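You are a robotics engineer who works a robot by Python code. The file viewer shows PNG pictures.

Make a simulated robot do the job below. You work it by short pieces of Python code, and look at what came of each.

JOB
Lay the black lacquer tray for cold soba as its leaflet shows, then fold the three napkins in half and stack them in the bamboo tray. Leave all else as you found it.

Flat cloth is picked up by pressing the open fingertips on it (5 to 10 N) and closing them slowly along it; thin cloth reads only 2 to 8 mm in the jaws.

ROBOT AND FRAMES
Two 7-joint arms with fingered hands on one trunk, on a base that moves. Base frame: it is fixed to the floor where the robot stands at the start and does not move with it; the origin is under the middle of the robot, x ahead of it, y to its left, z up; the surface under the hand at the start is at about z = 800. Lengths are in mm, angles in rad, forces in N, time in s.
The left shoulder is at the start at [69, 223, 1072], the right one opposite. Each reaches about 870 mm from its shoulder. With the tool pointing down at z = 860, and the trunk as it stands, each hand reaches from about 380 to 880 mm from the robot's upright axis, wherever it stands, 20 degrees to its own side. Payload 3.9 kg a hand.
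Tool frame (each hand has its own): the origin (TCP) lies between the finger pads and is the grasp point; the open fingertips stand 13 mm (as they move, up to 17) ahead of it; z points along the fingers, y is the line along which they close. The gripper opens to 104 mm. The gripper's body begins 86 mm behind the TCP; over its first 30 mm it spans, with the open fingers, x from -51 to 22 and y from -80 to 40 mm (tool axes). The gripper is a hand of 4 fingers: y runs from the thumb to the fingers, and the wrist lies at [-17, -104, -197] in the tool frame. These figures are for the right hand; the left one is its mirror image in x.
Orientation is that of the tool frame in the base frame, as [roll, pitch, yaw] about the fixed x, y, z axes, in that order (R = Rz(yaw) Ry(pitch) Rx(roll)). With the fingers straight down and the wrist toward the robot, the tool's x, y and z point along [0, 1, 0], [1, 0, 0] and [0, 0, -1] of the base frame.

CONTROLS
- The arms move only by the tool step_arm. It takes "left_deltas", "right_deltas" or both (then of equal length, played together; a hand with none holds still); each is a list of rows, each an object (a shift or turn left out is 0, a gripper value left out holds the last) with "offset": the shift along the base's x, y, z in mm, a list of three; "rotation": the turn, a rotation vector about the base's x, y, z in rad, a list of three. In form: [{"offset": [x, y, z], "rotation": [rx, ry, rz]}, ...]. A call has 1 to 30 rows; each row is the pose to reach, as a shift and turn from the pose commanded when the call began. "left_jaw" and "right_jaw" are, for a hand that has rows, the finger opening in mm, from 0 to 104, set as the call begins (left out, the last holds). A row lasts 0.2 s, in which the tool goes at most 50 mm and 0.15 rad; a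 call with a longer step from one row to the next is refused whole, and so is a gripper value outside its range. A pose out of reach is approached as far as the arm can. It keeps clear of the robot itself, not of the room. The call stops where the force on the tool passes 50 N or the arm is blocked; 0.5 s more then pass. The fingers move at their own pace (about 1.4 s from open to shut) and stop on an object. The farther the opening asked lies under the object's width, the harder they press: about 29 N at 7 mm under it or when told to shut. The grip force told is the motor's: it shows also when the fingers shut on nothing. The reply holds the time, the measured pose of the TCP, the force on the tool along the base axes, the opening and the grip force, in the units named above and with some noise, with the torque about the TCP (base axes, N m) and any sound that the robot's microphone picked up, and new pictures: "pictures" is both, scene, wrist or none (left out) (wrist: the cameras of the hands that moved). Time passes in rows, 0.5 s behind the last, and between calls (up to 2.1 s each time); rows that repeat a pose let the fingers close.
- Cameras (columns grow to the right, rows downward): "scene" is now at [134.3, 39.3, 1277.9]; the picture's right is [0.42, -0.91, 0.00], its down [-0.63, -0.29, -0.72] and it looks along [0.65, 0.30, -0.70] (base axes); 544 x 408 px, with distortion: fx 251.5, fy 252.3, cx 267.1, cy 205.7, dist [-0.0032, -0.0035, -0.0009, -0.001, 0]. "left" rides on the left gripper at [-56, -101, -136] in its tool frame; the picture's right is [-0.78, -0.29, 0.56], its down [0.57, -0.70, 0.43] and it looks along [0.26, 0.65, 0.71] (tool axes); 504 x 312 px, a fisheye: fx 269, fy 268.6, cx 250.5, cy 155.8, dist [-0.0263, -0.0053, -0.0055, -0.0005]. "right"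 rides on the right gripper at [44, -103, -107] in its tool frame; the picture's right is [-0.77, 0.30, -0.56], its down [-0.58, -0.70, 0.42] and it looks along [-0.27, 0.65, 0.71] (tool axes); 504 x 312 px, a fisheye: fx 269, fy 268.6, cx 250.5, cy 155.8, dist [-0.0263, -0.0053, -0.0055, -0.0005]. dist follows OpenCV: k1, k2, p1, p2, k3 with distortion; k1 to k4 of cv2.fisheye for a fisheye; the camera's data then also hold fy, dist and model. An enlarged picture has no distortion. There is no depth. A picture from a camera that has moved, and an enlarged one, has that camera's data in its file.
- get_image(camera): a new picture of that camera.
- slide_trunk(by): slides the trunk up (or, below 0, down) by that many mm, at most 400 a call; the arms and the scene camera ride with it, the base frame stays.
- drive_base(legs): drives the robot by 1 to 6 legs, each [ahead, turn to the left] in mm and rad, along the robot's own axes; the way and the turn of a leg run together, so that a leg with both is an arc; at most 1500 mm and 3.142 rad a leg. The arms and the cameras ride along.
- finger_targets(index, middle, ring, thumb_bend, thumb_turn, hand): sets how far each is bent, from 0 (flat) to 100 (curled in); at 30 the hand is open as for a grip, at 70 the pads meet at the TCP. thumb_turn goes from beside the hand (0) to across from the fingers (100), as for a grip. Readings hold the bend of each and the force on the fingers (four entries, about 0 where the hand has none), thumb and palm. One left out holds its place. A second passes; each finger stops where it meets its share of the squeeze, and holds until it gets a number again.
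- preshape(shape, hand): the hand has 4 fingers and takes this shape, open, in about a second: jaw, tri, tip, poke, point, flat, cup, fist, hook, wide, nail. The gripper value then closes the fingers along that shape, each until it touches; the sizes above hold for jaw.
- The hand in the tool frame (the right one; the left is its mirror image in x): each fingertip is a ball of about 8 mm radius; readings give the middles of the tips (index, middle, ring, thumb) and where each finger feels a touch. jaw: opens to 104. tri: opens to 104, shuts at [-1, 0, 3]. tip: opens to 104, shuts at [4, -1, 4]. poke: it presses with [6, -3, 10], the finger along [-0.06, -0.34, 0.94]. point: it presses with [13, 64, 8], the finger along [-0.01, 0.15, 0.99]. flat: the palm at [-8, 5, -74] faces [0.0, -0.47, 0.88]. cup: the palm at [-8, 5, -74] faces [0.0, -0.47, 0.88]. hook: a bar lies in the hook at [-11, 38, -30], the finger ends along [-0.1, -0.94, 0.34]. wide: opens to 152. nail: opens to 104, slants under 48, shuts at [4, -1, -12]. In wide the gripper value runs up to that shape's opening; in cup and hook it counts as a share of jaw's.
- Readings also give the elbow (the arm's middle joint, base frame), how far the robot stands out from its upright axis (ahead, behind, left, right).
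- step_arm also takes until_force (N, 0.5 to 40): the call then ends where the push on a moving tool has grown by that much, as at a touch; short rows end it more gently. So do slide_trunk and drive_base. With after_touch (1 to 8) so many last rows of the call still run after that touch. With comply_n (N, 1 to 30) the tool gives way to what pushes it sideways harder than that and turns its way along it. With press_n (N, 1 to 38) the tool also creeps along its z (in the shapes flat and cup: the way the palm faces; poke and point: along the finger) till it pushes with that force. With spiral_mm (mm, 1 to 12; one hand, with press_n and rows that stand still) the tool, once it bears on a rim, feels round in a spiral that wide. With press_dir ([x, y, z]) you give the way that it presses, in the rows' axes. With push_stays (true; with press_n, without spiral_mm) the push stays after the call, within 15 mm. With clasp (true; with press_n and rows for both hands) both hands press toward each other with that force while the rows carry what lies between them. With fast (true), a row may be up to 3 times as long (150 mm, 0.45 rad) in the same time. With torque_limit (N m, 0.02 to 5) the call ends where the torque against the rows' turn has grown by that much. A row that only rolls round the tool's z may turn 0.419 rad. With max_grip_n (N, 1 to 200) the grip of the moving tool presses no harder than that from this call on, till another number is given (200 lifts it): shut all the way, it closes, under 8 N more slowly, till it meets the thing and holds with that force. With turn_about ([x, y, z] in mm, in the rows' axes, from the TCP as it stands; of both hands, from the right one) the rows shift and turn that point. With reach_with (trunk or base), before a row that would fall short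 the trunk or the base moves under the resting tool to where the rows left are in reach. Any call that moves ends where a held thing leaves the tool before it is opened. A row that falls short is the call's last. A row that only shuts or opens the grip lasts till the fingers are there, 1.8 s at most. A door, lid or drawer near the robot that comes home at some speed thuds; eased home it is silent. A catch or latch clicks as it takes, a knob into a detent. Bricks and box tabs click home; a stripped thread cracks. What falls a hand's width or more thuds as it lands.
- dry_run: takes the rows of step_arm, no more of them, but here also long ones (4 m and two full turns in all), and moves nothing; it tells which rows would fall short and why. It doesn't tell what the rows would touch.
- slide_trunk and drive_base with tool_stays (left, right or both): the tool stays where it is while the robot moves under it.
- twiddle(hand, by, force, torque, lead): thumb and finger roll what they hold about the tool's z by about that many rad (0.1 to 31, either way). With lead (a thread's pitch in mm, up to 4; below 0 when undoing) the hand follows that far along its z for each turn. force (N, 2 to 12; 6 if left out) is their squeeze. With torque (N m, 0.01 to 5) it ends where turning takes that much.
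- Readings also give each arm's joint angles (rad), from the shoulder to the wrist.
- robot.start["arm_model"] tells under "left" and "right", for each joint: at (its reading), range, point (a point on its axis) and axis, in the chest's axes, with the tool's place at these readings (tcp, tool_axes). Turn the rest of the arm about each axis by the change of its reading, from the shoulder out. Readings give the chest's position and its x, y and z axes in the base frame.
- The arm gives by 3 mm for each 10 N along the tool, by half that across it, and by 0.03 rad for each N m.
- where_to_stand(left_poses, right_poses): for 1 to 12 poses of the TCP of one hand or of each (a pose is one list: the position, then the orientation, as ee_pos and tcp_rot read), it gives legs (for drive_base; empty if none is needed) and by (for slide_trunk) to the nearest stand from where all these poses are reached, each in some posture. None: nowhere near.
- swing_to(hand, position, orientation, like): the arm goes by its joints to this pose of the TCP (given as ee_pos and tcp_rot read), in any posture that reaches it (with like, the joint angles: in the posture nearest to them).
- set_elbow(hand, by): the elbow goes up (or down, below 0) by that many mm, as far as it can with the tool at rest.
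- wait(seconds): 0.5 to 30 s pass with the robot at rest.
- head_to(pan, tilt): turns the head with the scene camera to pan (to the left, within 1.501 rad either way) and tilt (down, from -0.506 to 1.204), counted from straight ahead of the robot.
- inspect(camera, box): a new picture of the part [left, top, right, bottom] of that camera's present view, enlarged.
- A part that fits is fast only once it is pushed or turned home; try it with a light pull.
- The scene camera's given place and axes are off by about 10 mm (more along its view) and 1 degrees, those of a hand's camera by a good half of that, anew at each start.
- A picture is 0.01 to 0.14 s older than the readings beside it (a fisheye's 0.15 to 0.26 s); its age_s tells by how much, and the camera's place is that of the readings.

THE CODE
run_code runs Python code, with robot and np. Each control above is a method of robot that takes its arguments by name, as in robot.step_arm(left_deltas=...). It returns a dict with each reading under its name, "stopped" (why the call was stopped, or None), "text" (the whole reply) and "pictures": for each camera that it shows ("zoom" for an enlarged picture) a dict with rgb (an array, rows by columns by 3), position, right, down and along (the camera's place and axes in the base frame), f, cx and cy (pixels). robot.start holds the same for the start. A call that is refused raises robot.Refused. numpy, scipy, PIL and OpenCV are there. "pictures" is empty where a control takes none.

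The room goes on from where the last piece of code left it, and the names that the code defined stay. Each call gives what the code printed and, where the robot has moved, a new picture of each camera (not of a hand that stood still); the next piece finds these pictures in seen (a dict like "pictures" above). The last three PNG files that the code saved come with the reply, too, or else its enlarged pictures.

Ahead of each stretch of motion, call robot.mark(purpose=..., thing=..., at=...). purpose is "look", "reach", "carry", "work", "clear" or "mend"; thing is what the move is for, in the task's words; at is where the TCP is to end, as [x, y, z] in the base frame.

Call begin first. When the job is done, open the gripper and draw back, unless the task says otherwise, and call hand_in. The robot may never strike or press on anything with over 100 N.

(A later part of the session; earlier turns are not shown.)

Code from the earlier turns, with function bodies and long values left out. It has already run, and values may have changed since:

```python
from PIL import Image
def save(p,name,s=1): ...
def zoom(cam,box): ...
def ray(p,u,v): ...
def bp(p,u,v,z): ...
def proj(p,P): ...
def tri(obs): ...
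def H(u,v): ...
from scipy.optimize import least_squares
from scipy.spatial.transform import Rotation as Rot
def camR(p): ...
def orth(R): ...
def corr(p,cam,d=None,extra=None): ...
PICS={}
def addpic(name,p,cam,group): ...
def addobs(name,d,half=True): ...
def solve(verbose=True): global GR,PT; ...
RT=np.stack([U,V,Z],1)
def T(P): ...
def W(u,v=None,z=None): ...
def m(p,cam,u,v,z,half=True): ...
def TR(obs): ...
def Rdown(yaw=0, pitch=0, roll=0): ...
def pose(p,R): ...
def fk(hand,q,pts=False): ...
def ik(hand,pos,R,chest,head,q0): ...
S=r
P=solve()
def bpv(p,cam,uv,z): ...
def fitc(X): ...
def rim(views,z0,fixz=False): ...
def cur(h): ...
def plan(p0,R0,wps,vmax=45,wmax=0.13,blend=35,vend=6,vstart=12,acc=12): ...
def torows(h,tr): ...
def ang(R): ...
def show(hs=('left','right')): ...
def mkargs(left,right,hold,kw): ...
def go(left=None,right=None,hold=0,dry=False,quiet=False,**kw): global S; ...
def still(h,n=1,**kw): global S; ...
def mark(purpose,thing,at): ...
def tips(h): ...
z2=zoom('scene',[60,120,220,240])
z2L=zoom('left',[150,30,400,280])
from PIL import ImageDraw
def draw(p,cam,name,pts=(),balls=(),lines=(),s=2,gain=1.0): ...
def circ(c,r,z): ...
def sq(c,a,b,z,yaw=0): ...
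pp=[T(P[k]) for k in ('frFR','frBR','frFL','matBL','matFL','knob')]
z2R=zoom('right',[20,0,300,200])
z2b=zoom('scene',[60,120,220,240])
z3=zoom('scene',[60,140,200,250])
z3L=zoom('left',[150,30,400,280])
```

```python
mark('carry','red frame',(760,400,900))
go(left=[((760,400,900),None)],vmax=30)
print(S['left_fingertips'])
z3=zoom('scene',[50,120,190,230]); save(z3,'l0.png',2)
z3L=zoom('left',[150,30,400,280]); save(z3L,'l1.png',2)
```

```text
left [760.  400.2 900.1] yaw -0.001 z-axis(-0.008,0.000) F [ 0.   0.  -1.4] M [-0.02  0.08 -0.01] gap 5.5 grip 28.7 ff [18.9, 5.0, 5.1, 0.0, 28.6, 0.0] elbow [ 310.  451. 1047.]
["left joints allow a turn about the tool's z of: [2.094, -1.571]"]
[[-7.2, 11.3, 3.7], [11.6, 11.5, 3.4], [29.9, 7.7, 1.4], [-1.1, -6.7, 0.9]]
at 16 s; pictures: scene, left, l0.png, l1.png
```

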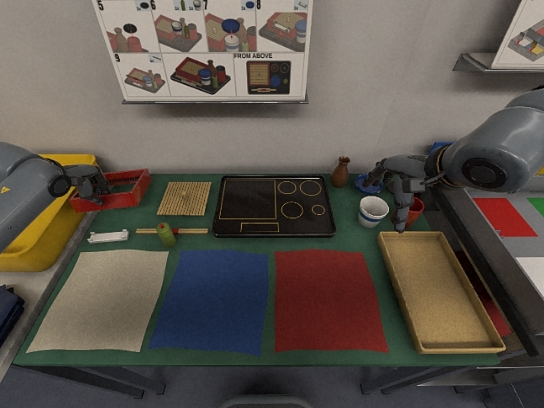

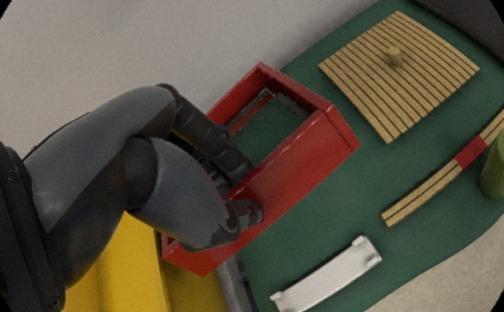

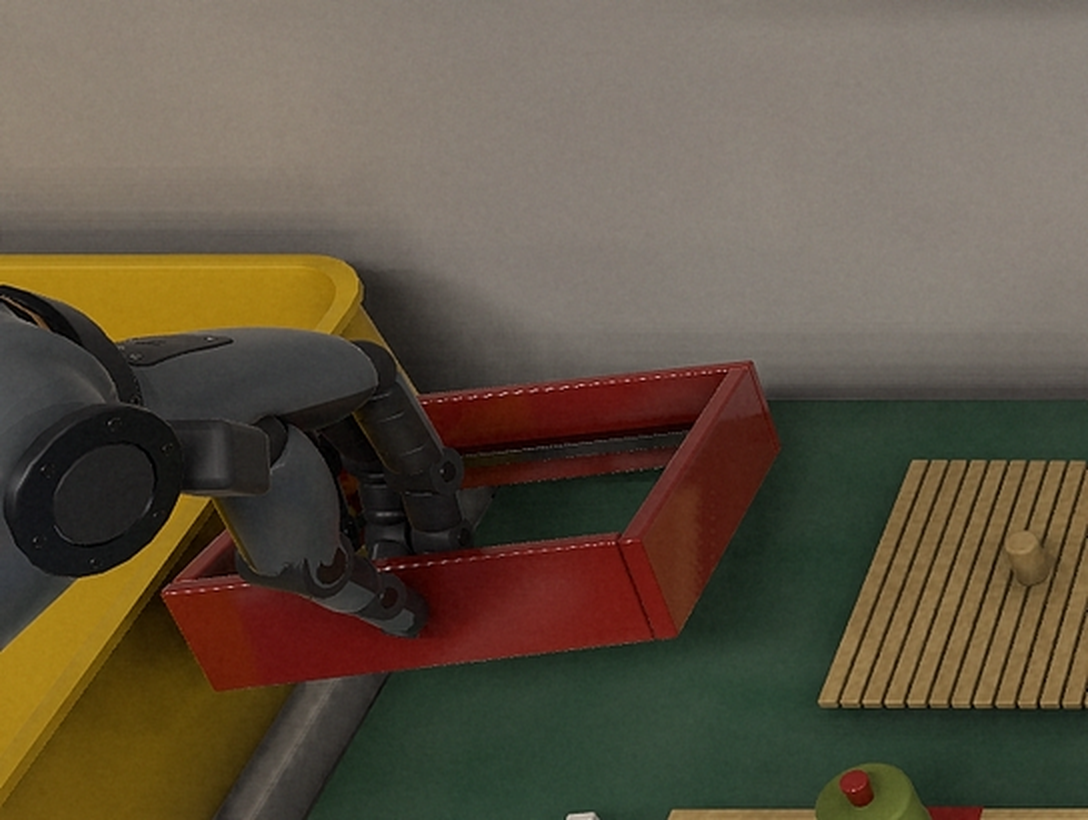

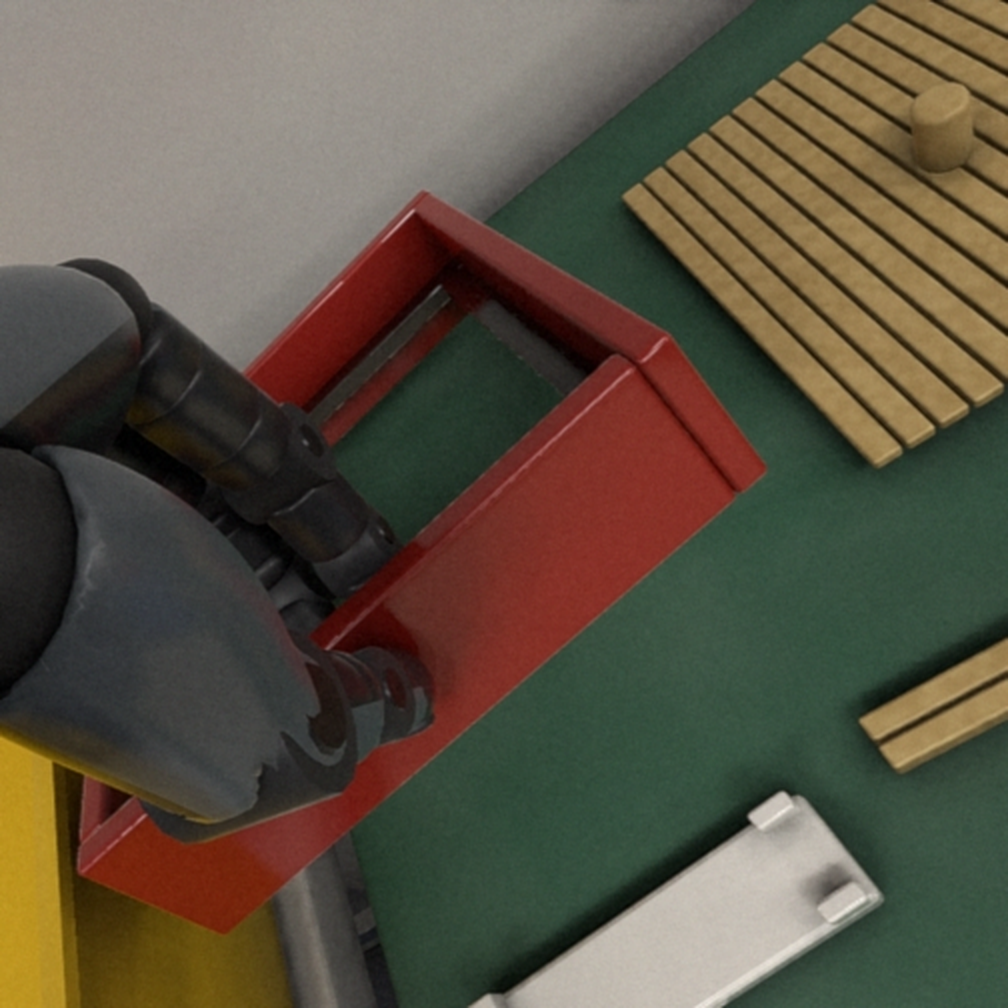

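```python
def fitpose(obs,p0,rv0=(0,0,0),verbose=True):
    qs=[(corr(p,c),np.array(X,float),H(*uv)) for p,c,X,uv in obs]
    rs=[(ray(q,*uv),X) for q,X,uv in qs]
    def f(x):
        R=Rot.from_rotvec(x[3:]).as_matrix(); r=[]
        for (o,d),X in rs:
            Y=W(x[:3]+R@X)-o; r.append(Y-d*(Y@d))
        return np.concatenate(r)
    s=least_squares(f,[*p0,*rv0]); R=Rot.from_rotvec(s.x[3:]).as_matrix()
    if verbose: print('pos',s.x[:3].round(1),'euler',Rot.from_matrix(R).as_euler('xyz').round(3),'res',np.linalg.norm(s.fun.reshape(-1,3),axis=1).round(1))
    return s.x[:3],R
FC=dict(tFR=(-80,-80,39.5),tFL=(-80,80,39.5),tBR=(80,-80,39.5),tBL=(80,80,39.5),bFR=(-80,-80,0),bFL=(-80,80,0),bBR=(80,-80,0),bBL=(80,80,0))
def fo(p,c,d,M=FC): return [(p,c,M[k],uv) for k,uv in d.items()]
pf,Rf=fitpose(fo(z3,'scene',dict(tFR=(640,540),tFL=(162,591),tBR=(752,361),bFR=(677,637),bFL=(216,691),bBR=(781,447)))+fo(z3L,'left',dict(tFR=(668,335),tBR=(424,190),bFR=(767,468),bFL=(226,934),tFL=(77,872))),(840,400,850))
for k in FC: print(k,(pf+Rf@np.array(FC[k])).round(1))
```

```text
pos [828.  409.7 847.6] euler [-0.006  0.286  0.15 ] res [0.  1.4 0.5 1.  1.5 1.1 0.8 1.4 0.3 0.7 1.5]
tFR [775.1 321.  908.5]
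tFL [751.  479.2 907.6]
tBR [926.9 344.  863.4]
tBL [902.8 502.1 862.5]
bFR [764.2 319.1 870.6]
bFL [740.  477.3 869.7]
bBR [916.  342.1 825.5]
bBL [891.8 500.2 824.6]
at 16 s; pictures: none, as the robot has not moved
```

```python
def grab(h,po,Ro):
    p,R=cur(h); Rt=RT.T@R
    return dict(h=h,p=Ro.T@(p-po),R=Ro.T@Rt)
def held(g):
    p,R=cur(g['h']); Ro=RT.T@R@g['R'].T; return p-Ro@g['p'],Ro
def hp(g,po,Ro=np.eye(3)):
    return (np.array(po,float)+Ro@g['p'],RT@Ro@g['R'])
def E(a=0,b=0,c=0): return Rot.from_euler('xyz',[a,b,c]).as_matrix()
g=grab('left',pf,Rf)
SQ=np.mean([T(P[k]) for k in ('sqBL','sqBR','sqFL','sqFR')],0); print(SQ)
wp=[hp(g,(835,350,868),E(0,0.14,0.07)),hp(g,(846,60,868),E(0,0,-0.004)),hp(g,(848.5,22.5,832),E(0,0,-0.004))]
print([w[0].round() for w in wp])
go(left=wp,dry=True,vmax=38)
mark('carry','red frame',wp[-1][0])
go(left=wp,vmax=38,acc=9,vstart=8)
print(S['left_fingertips'])
z4=zoom('scene',[190,140,330,250]); save(z4,'l0.png',2)
z4L=zoom('left',[150,30,400,280]); save(z4L,'l1.png',2)
z4R=zoom('right',[30,0,200,130]); draw(z4R,'right','l2.png',gain=1.4)
```

```text
[848.446  22.501 807.225]
[array([760., 345., 910.]), array([765.,  61., 899.]), array([768.,  23., 863.])]
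13 rows; every row is in reach
left fingertips at the last pose, as now bent (base frame): [[741.0, 242.0, 861.0], [737.0, 260.0, 863.0], [731.0, 278.0, 865.0], [721.0, 246.0, 859.0]]
left [768.5  23.3 862.4] yaw -0.164 z-axis(0.277,0.006) F [ 0.2  0.2 -1.5] M [-0.02  0.1  -0.01] gap 5.5 grip 29.3 ff [18.4, 5.0, 4.9, 0.0, 28.3, 0.1] elbow [388. 302. 942.]
["left joints allow a turn about the tool's z of: [4.189, -1.571]"]
[[-7.2, 11.3, 3.7], [11.1, 9.9, 3.4], [29.9, 7.7, 1.4], [-1.1, -6.7, 0.9]]
at 19 s; pictures: scene, left, l0.png, l1.png, l2.png
```

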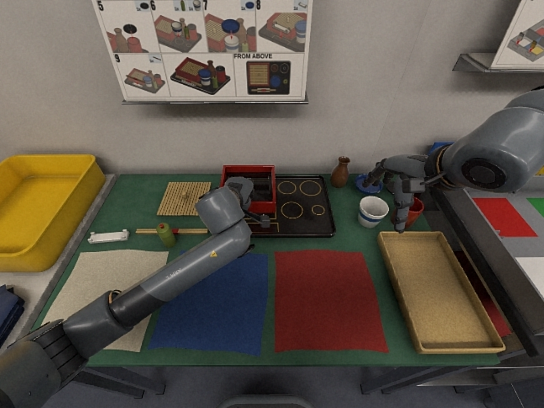

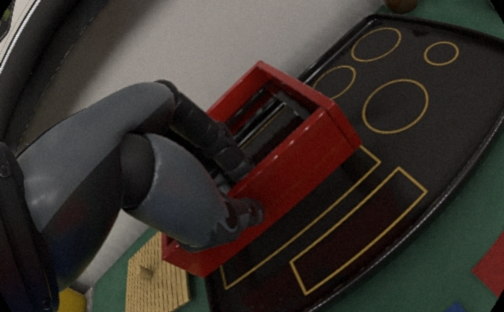

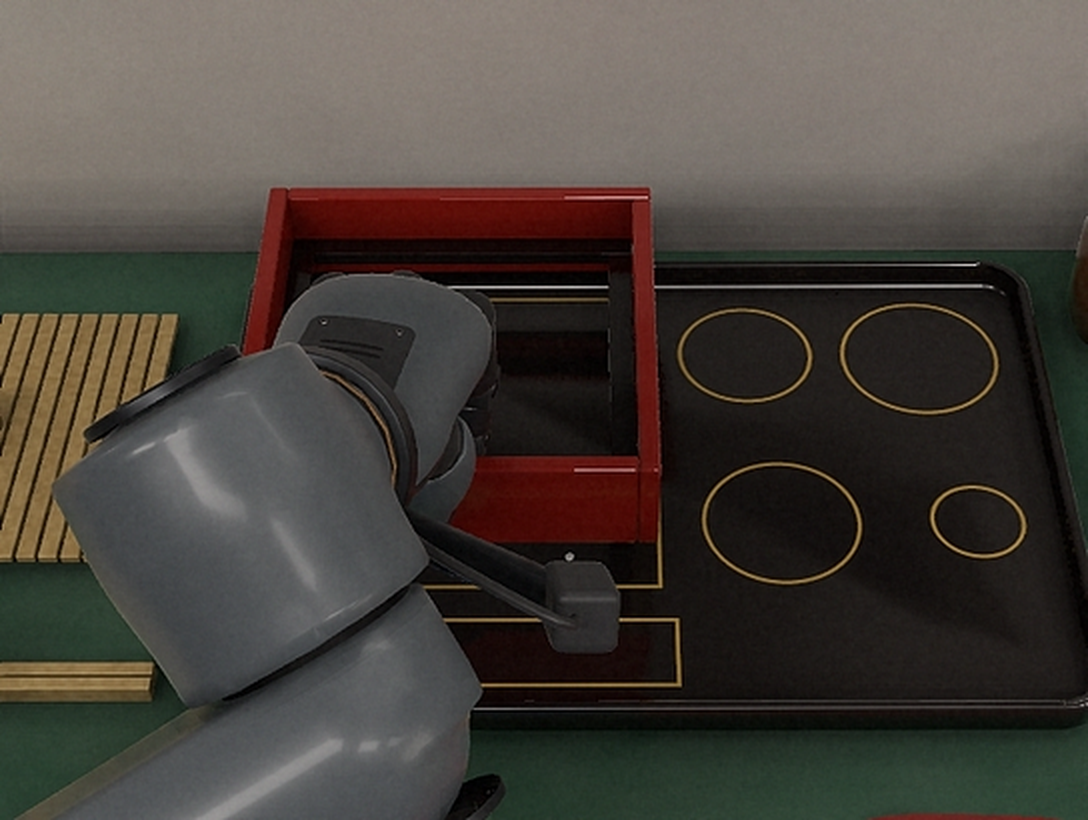

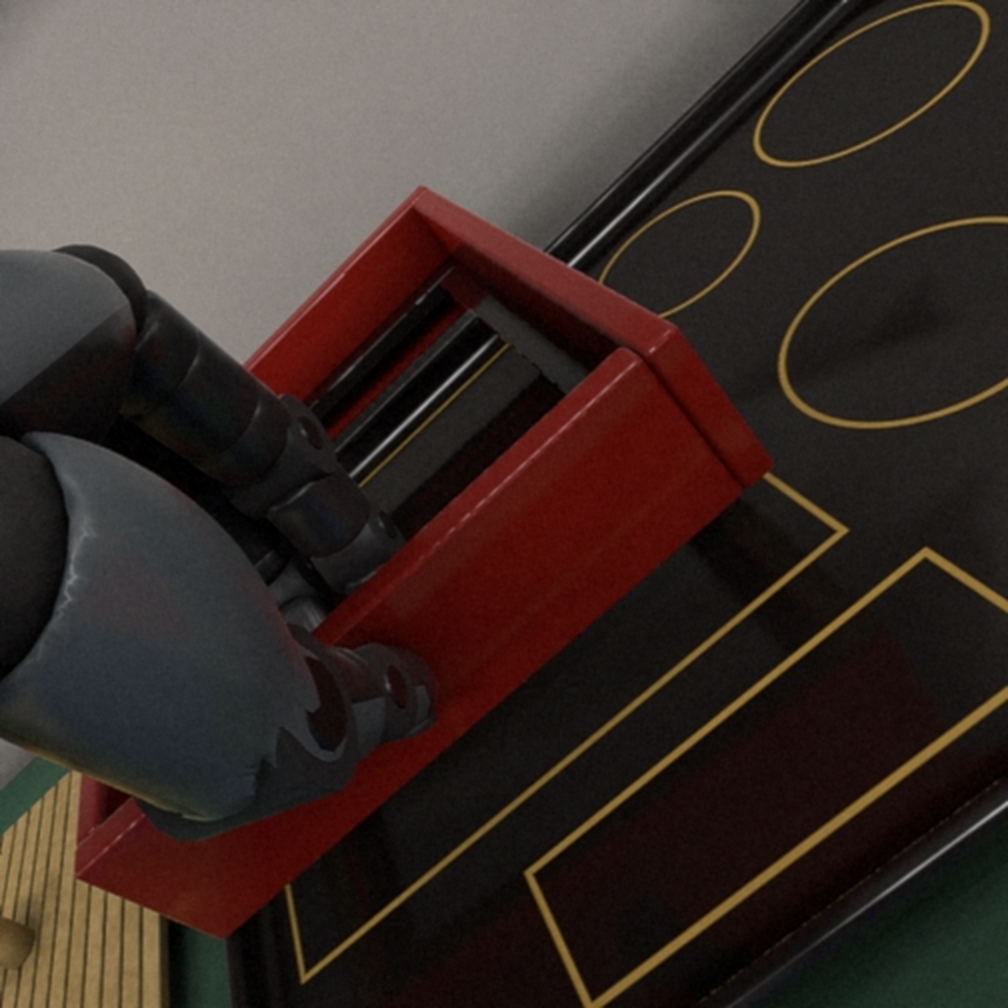

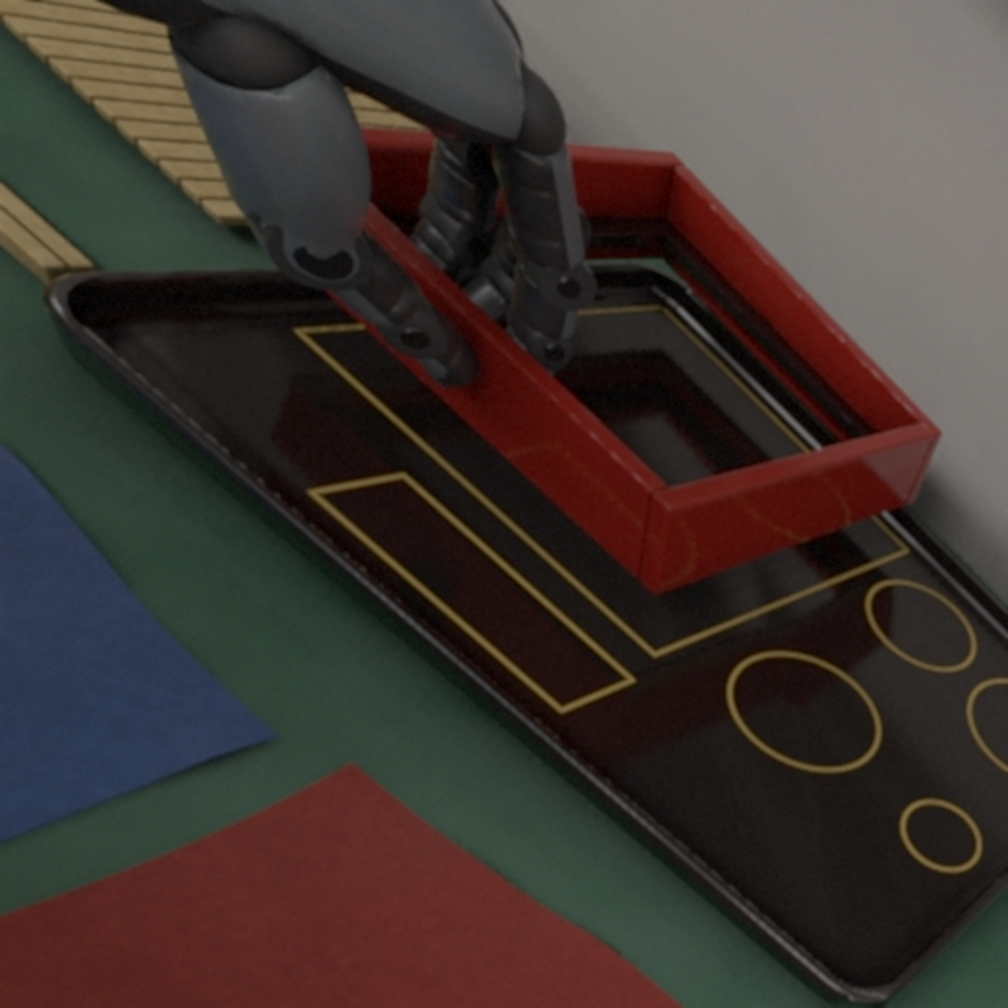

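```python
_corr=corr
def corr(p,cam,d=None,extra=None):
    if extra is None:
        for n,(pp_,c,gp) in PICS.items():
            if pp_ is p and gp in GR: extra=GR[gp]
    return _corr(p,cam,d,extra)
addpic('z4',z4,'scene','s4');addpic('z4L',z4L,'left','l4');addpic('z4R',z4R,'right','r4');addpic('z2L',z2L,'left','l2');addpic('z3L',z3L,'left','l3');addpic('z2R',z2R,'right','r4')
addobs('z4',dict(sqFR=(661,586),rBR=(678,620),rFR=(680,685),matBR=(179,315),fr4tFR=(661,472),fr4tBR=(650,188),fr4tBL=(271,188),fr4bFR=(657,541)))
addobs('z4L',dict(sqFR=(844,531),sqFL=(304,978),rBR=(926,551),rBL=(529,876),fr4tFR=(672,324),fr4tBR=(422,185),fr4bFR=(772,464)))
addobs('z4R',dict(sqFR=(656,655),sqFL=(298,331),sqBL=(662,308),sqBR=(908,550),rBL=(404,475),rBR=(632,681),rFR=(563,710),rFL=(312,493),blueBR=(277,738),redBL=(353,764),fr4tFR=(664,507),fr4tBR=(941,431),fr4tBL=(676,155),fr4bFR=(657,594)))
addobs('z2L',dict(matBL=(594,211),matFL=(876,528),knob=(949,105)))
addobs('z3L',dict(matBL=(623,195),matFL=(877,462),knob=(941,102)))
P=solve()
pf,Rf=fitpose(fo(z4,'scene',dict(tFR=(661,472),tBR=(650,188),tBL=(271,188),bFR=(657,541)))+fo(z4L,'left',dict(tFR=(672,324),tBR=(422,185),bFR=(772,464),bFL=(224,938),tFL=(76,875)))+fo(z4R,'right',dict(tFR=(664,507),tBR=(941,431),tBL=(676,155),bFR=(657,594),bBR=(912,505))),(848,22,832))
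for k in ('sqBL','sqBR','sqFL','sqFR'): print(k,T(P[k]).round(1))
print(held(g)[0])
```

```text
scene [  8.   -5.9 -10.1] [0.008 0.003 0.009]
left [ 1.5 -1.  -3. ] [-0.009 -0.002 -0.   ]
right [-3.9 -3.4  5.6] [ 0.004 -0.     0.002]
  l0 [0.4 1.1 0. ] [-0.002  0.001 -0.   ]
  l1 [-0.5 -0.2  0.9] [ 0.001 -0.     0.   ]
  l2 [ 0.7 -1.7 -1.9] [-0.001  0.002  0.001]
  l3 [ 0.3 -0.1 -1.3] [-0.001  0.002  0.002]
  l4 [-1.2  0.3  2.2] [ 0.004 -0.003 -0.002]
  r0 [-0.6  0.  -0.8] [ 0.    -0.001  0.001]
  r1 [-0.8  0.5  0.2] [-0.001 -0.002  0.   ]
  r4 [1.7 0.6 0.2] [ 0.001  0.002 -0.001]
  s0 [-0.3 -0.1  0. ] [-0. -0. -0.]
  s1 [ 0.1 -0.2 -0.3] [ 0.     0.    -0.001]
  s4 [0.1 0.2 0.2] [-0. -0.  0.]
  sup [ 0.1 -0.1  0.1] [-0. -0. -0.]
planes {'tray': np.float64(806.8), 'cloth': np.float64(802.2), 'mat': np.float64(811.6), 'frame': np.float64(841.3)} rms 0.88 bad [(('zR', 'rFR'), np.float64(3.1))]
pos [846.4  23.1 837.1] euler [-0.001 -0.005 -0.008] res [1.3 0.1 0.6 0.5 0.6 0.7 0.5 1.4 0.9 1.5 1.8 1.5 0.8 2.4]
sqBL [933.2 103.8 806.8]
sqBR [931.8 -61.  806.8]
sqFL [768.  105.1 806.9]
sqFR [767.2 -59.9 806.8]
[849.224  22.305 831.591]
at 19 s; pictures: none, as the robot has not moved
```

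```python
SQ=np.mean([T(P[k]) for k in ('sqBL','sqBR','sqFL','sqFR')],0)
g=grab('left',pf,Rf)
tg=lambda z: hp(g,(SQ[0],SQ[1],z),E(0,0,-0.006))
mark('carry','red frame',tg(807)[0])
go(left=[tg(814)],vmax=15,quiet=True)
go(left=[tg(802)],vmax=2.5,vstart=2.5,vend=2.5,until_force=3)
print(held(g)[0])
z5=zoom('scene',[190,140,330,250]); save(z5,'l0.png',2)
z5R=zoom('right',[30,0,200,130]); draw(z5R,'right','l2.png',gain=1.4)
```

```text
STOPPED: stopped in row 3 (left hand): the force on the tool changed by as much as was asked; the commanded pose now lies on the row's line, as far along as the tool got
left [772.7  21.8 837.2] yaw -0.166 z-axis(0.275,0.006) F [-0.   0.3  0.5] M [-0.03  0.07 -0.01] gap 5.5 grip 28.9 ff [18.6, 4.9, 5.3, 0.0, 28.7, 0.0] elbow [384. 299. 938.]
["left joints allow a turn about the tool's z of: [4.189, -1.396]", "stopped in row 3 (left hand): the force on the tool changed by as much as was asked; the commanded pose now lies on the row's line, as far along as the tool got"]
[850.485  21.451 811.767]
at 21 s; pictures: scene, left, l0.png, l2.png
```

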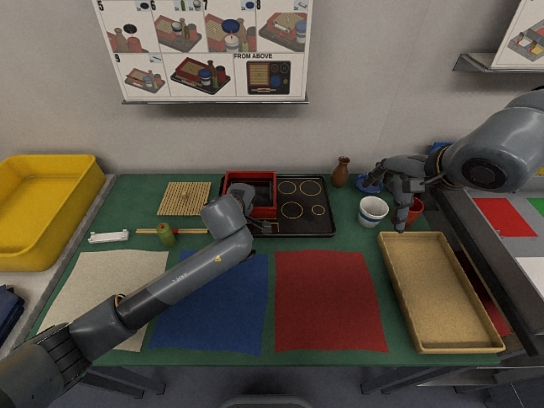

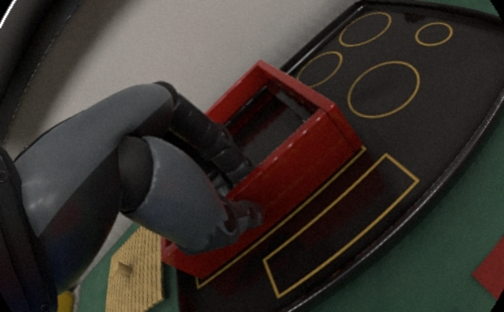

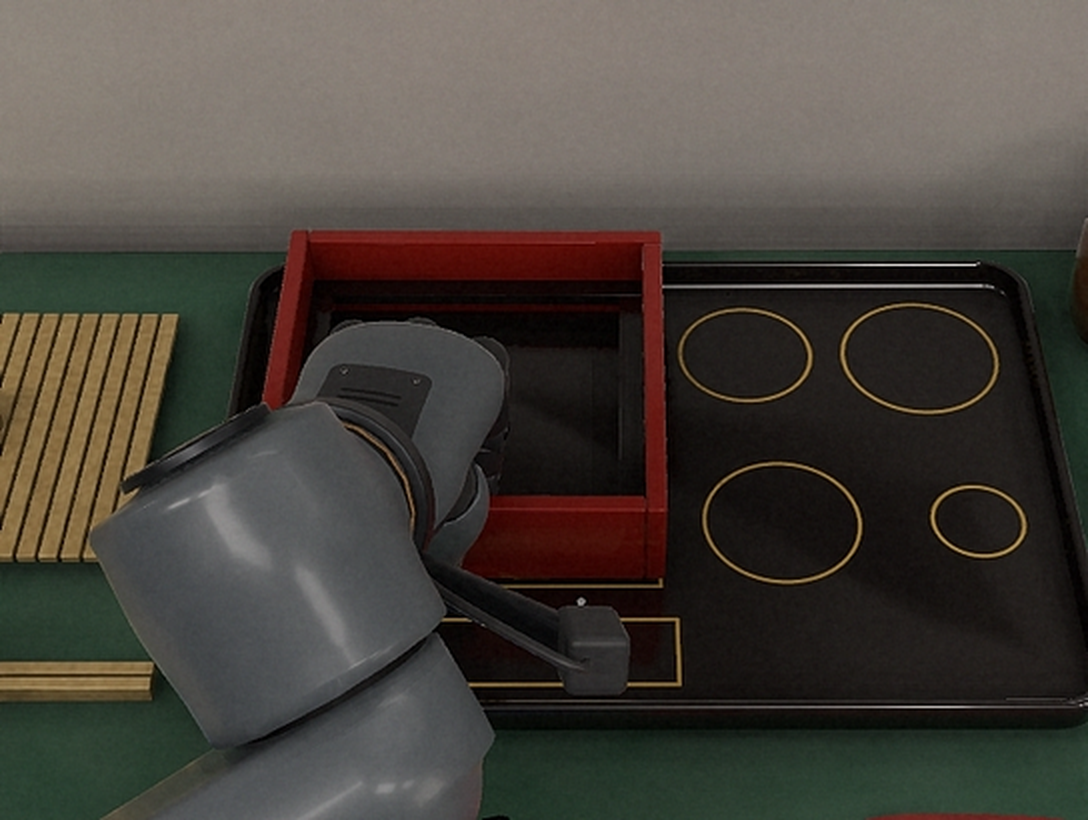

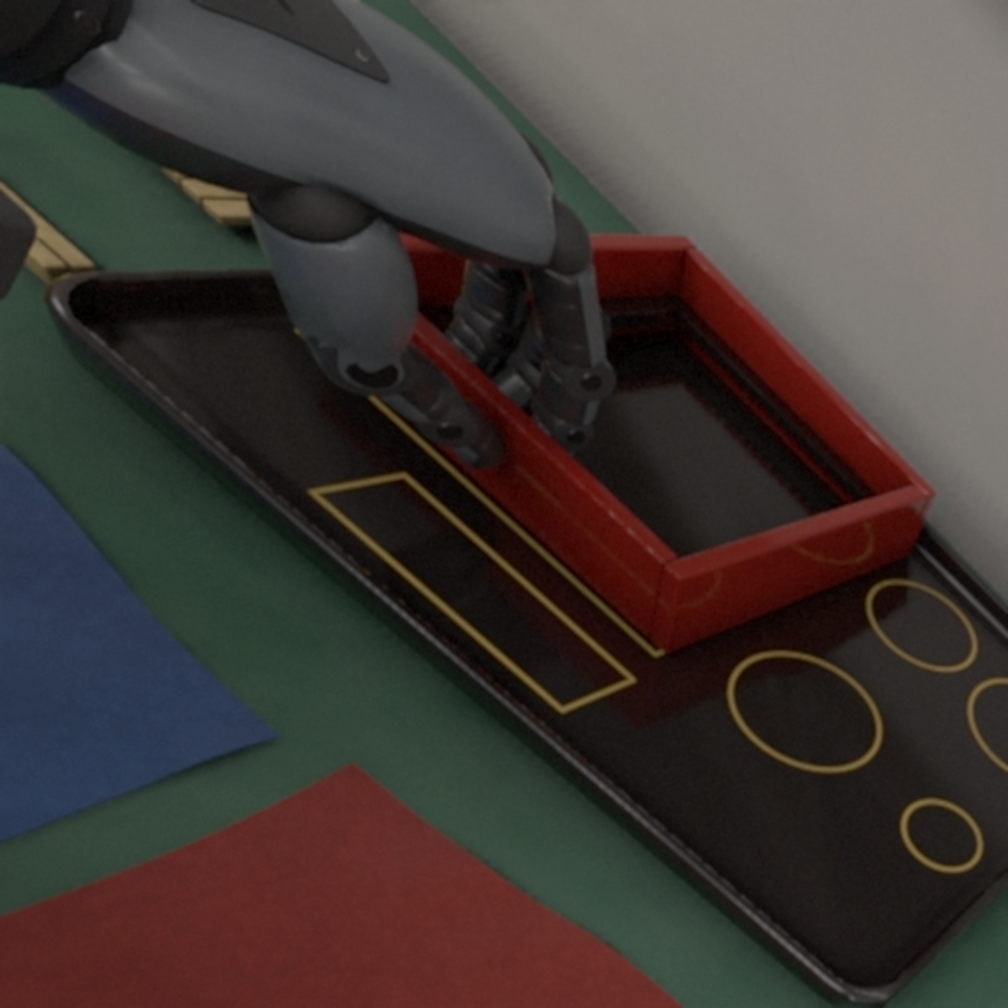

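```python
z5L=zoom('left',[150,30,400,280]); save(z5L,'l1.png',2)
addpic('z5',z5,'scene','s4');addpic('z5R',z5R,'right','r4')
pf,Rf=fitpose(fo(z5,'scene',dict(tFR=(666,511),tBR=(661,232),tBL=(292,231),bFR=(665,577)))+fo(z5R,'right',dict(tFR=(676,576),tBR=(935,494),tBL=(689,238),bFR=(668,651),bBR=(911,555))),(848,22,832))
```

```text
pos [852.6  18.6 807.7] euler [ 0.001  0.002 -0.018] res [0.1 0.8 0.9 0.7 1.3 1.1 0.6 0.9 1. ]
at 21 s; pictures: l1.png
```

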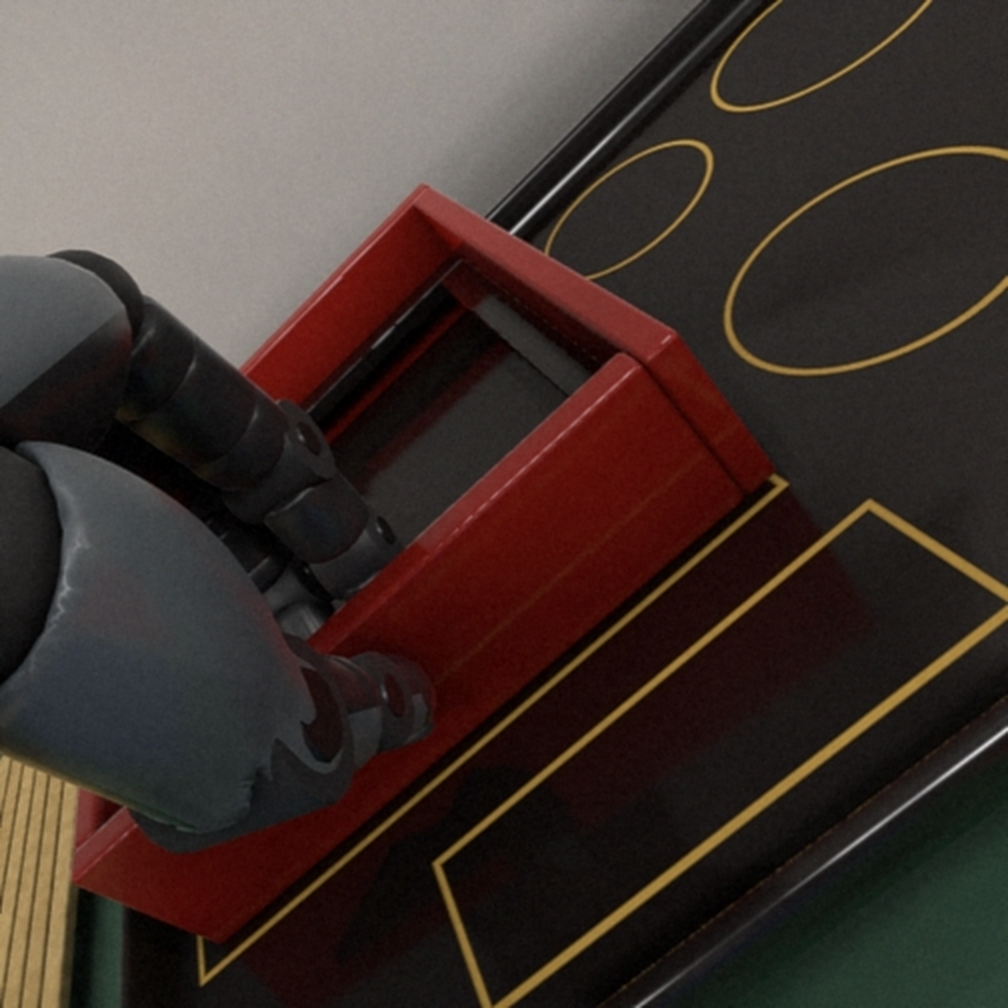

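```python
g=grab('left',pf,Rf)
w=hp(g,(850.3,21.6,808.0),E(0,0,-0.008))
mark('carry','red frame',w[0])
go(left=[w],vmax=3,vstart=3,vend=3)
z5=zoom('scene',[190,140,330,250]); save(z5,'l0.png',2)
z5R=zoom('right',[30,0,200,130]); draw(z5R,'right','l2.png',gain=1.4)
z5L=zoom('left',[150,30,400,280]); save(z5L,'l1.png',2)
```

```text
left [769.9  23.4 837.5] yaw -0.157 z-axis(0.280,0.007) F [ 0.3 -0.6  0.8] M [-0.04  0.08 -0.03] gap 5.5 grip 29.1 ff [18.2, 4.7, 5.1, 0.0, 27.7, 0.1] elbow [380. 299. 936.]
["left joints allow a turn about the tool's z of: [4.189, -1.396]"]
at 22 s; pictures: scene, left, l0.png, l2.png, l1.png
```

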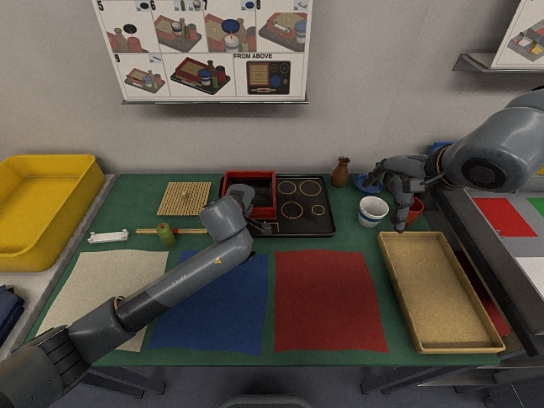

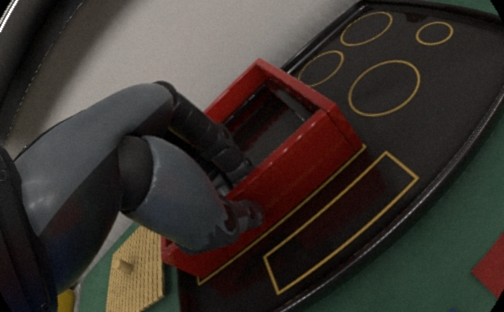

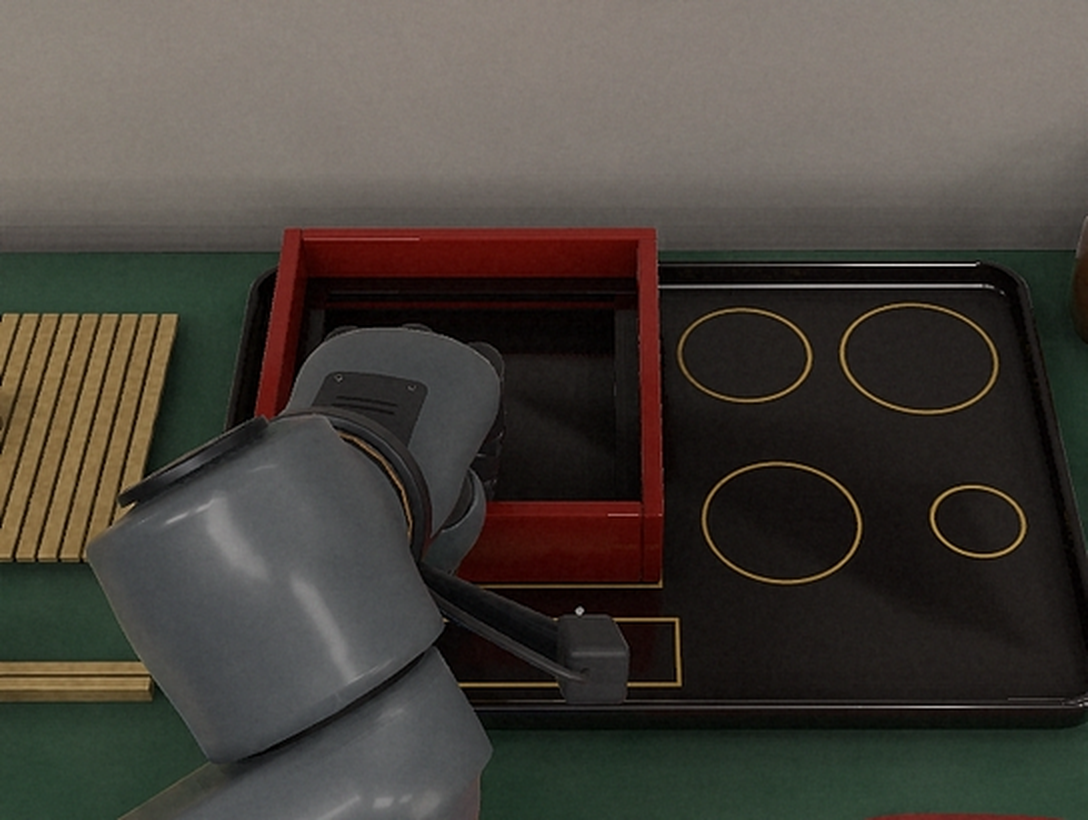

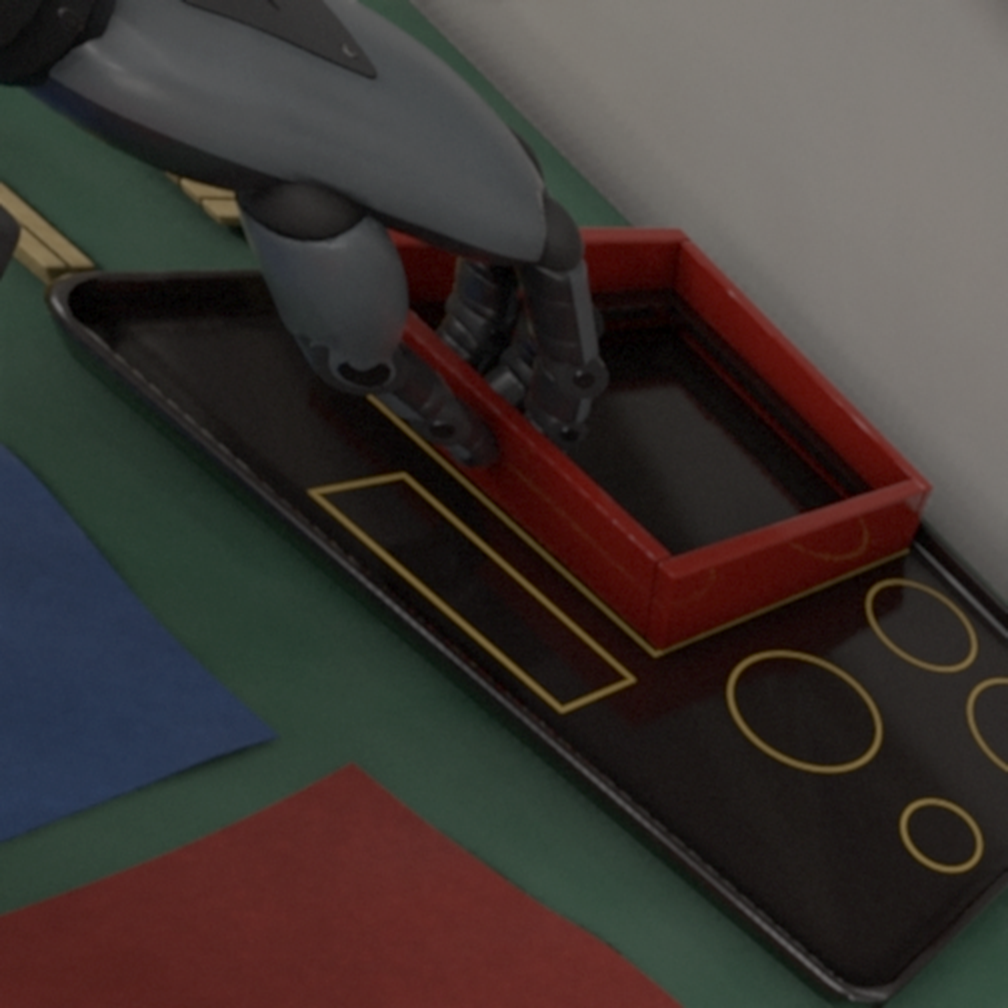

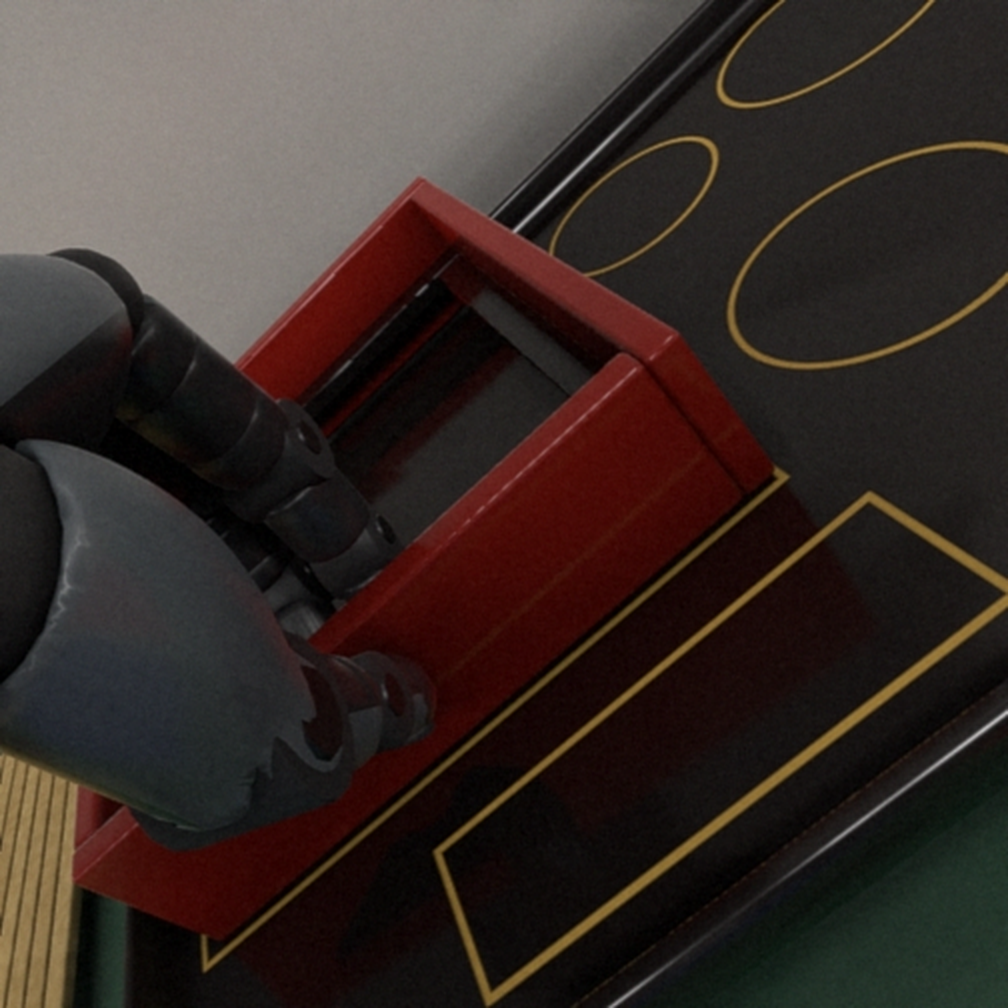

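```python
p,R=cur('left')
mark('clear','red frame',p+[0,0,50])
still('left',1,left_jaw=36)
mark('reach','bamboo mat',(848,221,880))
wp=[(p+[-3,0,55],None),((835,190,895),Rdown(0.85)),((848,221,880),Rdown(0.95))]
go(left=wp,dry=True)
go(left=wp,blend=25)
S=robot.preshape(shape='tri',hand='left'); show(['left']); print(S['left_fingertips'])
z6=zoom('scene',[150,140,300,250]); save(z6,'l0.png',2)
z6R=zoom('right',[30,0,200,130]); draw(z6R,'right','l2.png',gain=1.4)
z6L=zoom('left',[150,30,400,280]); save(z6L,'l1.png',2)
```

```text
left [770.1  24.1 837. ] yaw -0.156 z-axis(0.273,0.008) F [0.2 0.1 0. ] M [-0.    0.02 -0.02] gap 35.0 grip 0.0 ff [0.0, 0.0, 0.0, 0.0, 0.0, 0.0] elbow [381. 300. 937.]
["left joints allow a turn about the tool's z of: [4.189, -1.396]"]
14 rows; every row is in reach
left fingertips at the last pose, as now bent (base frame): [[762.0, 482.0, 876.0], [743.0, 488.0, 877.0], [723.0, 495.0, 881.0], [736.0, 435.0, 877.0]]
left [847.8 220.4 880.6] yaw 0.946 z-axis(-0.004,0.001) F [-0.4  0.7  1. ] M [-0.15 -0.02 -0.07] gap 35.0 grip 0.0 ff [0.0, 0.0, 0.0, 0.1, 0.1, 0.0] elbow [459. 257. 981.]
["left joints allow a turn about the tool's z of: [2.618, -1.047]"]
left [848.  220.4 880.3] yaw 0.955 z-axis(-0.003,0.000) F [-0.6  0.8  0.6] M [-0.14 -0.04 -0.07] gap 98.2 grip 0.1 ff [0.1, 0.0, 0.0, 0.0, 0.0, 0.0] elbow [459. 255. 981.]
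[[-12.0, 54.9, 3.7], [11.5, 58.4, 3.2], [29.7, -6.9, -50.9], [-0.3, -59.6, 0.7]]
at 27 s; pictures: scene, left, l0.png, l2.png, l1.png
```

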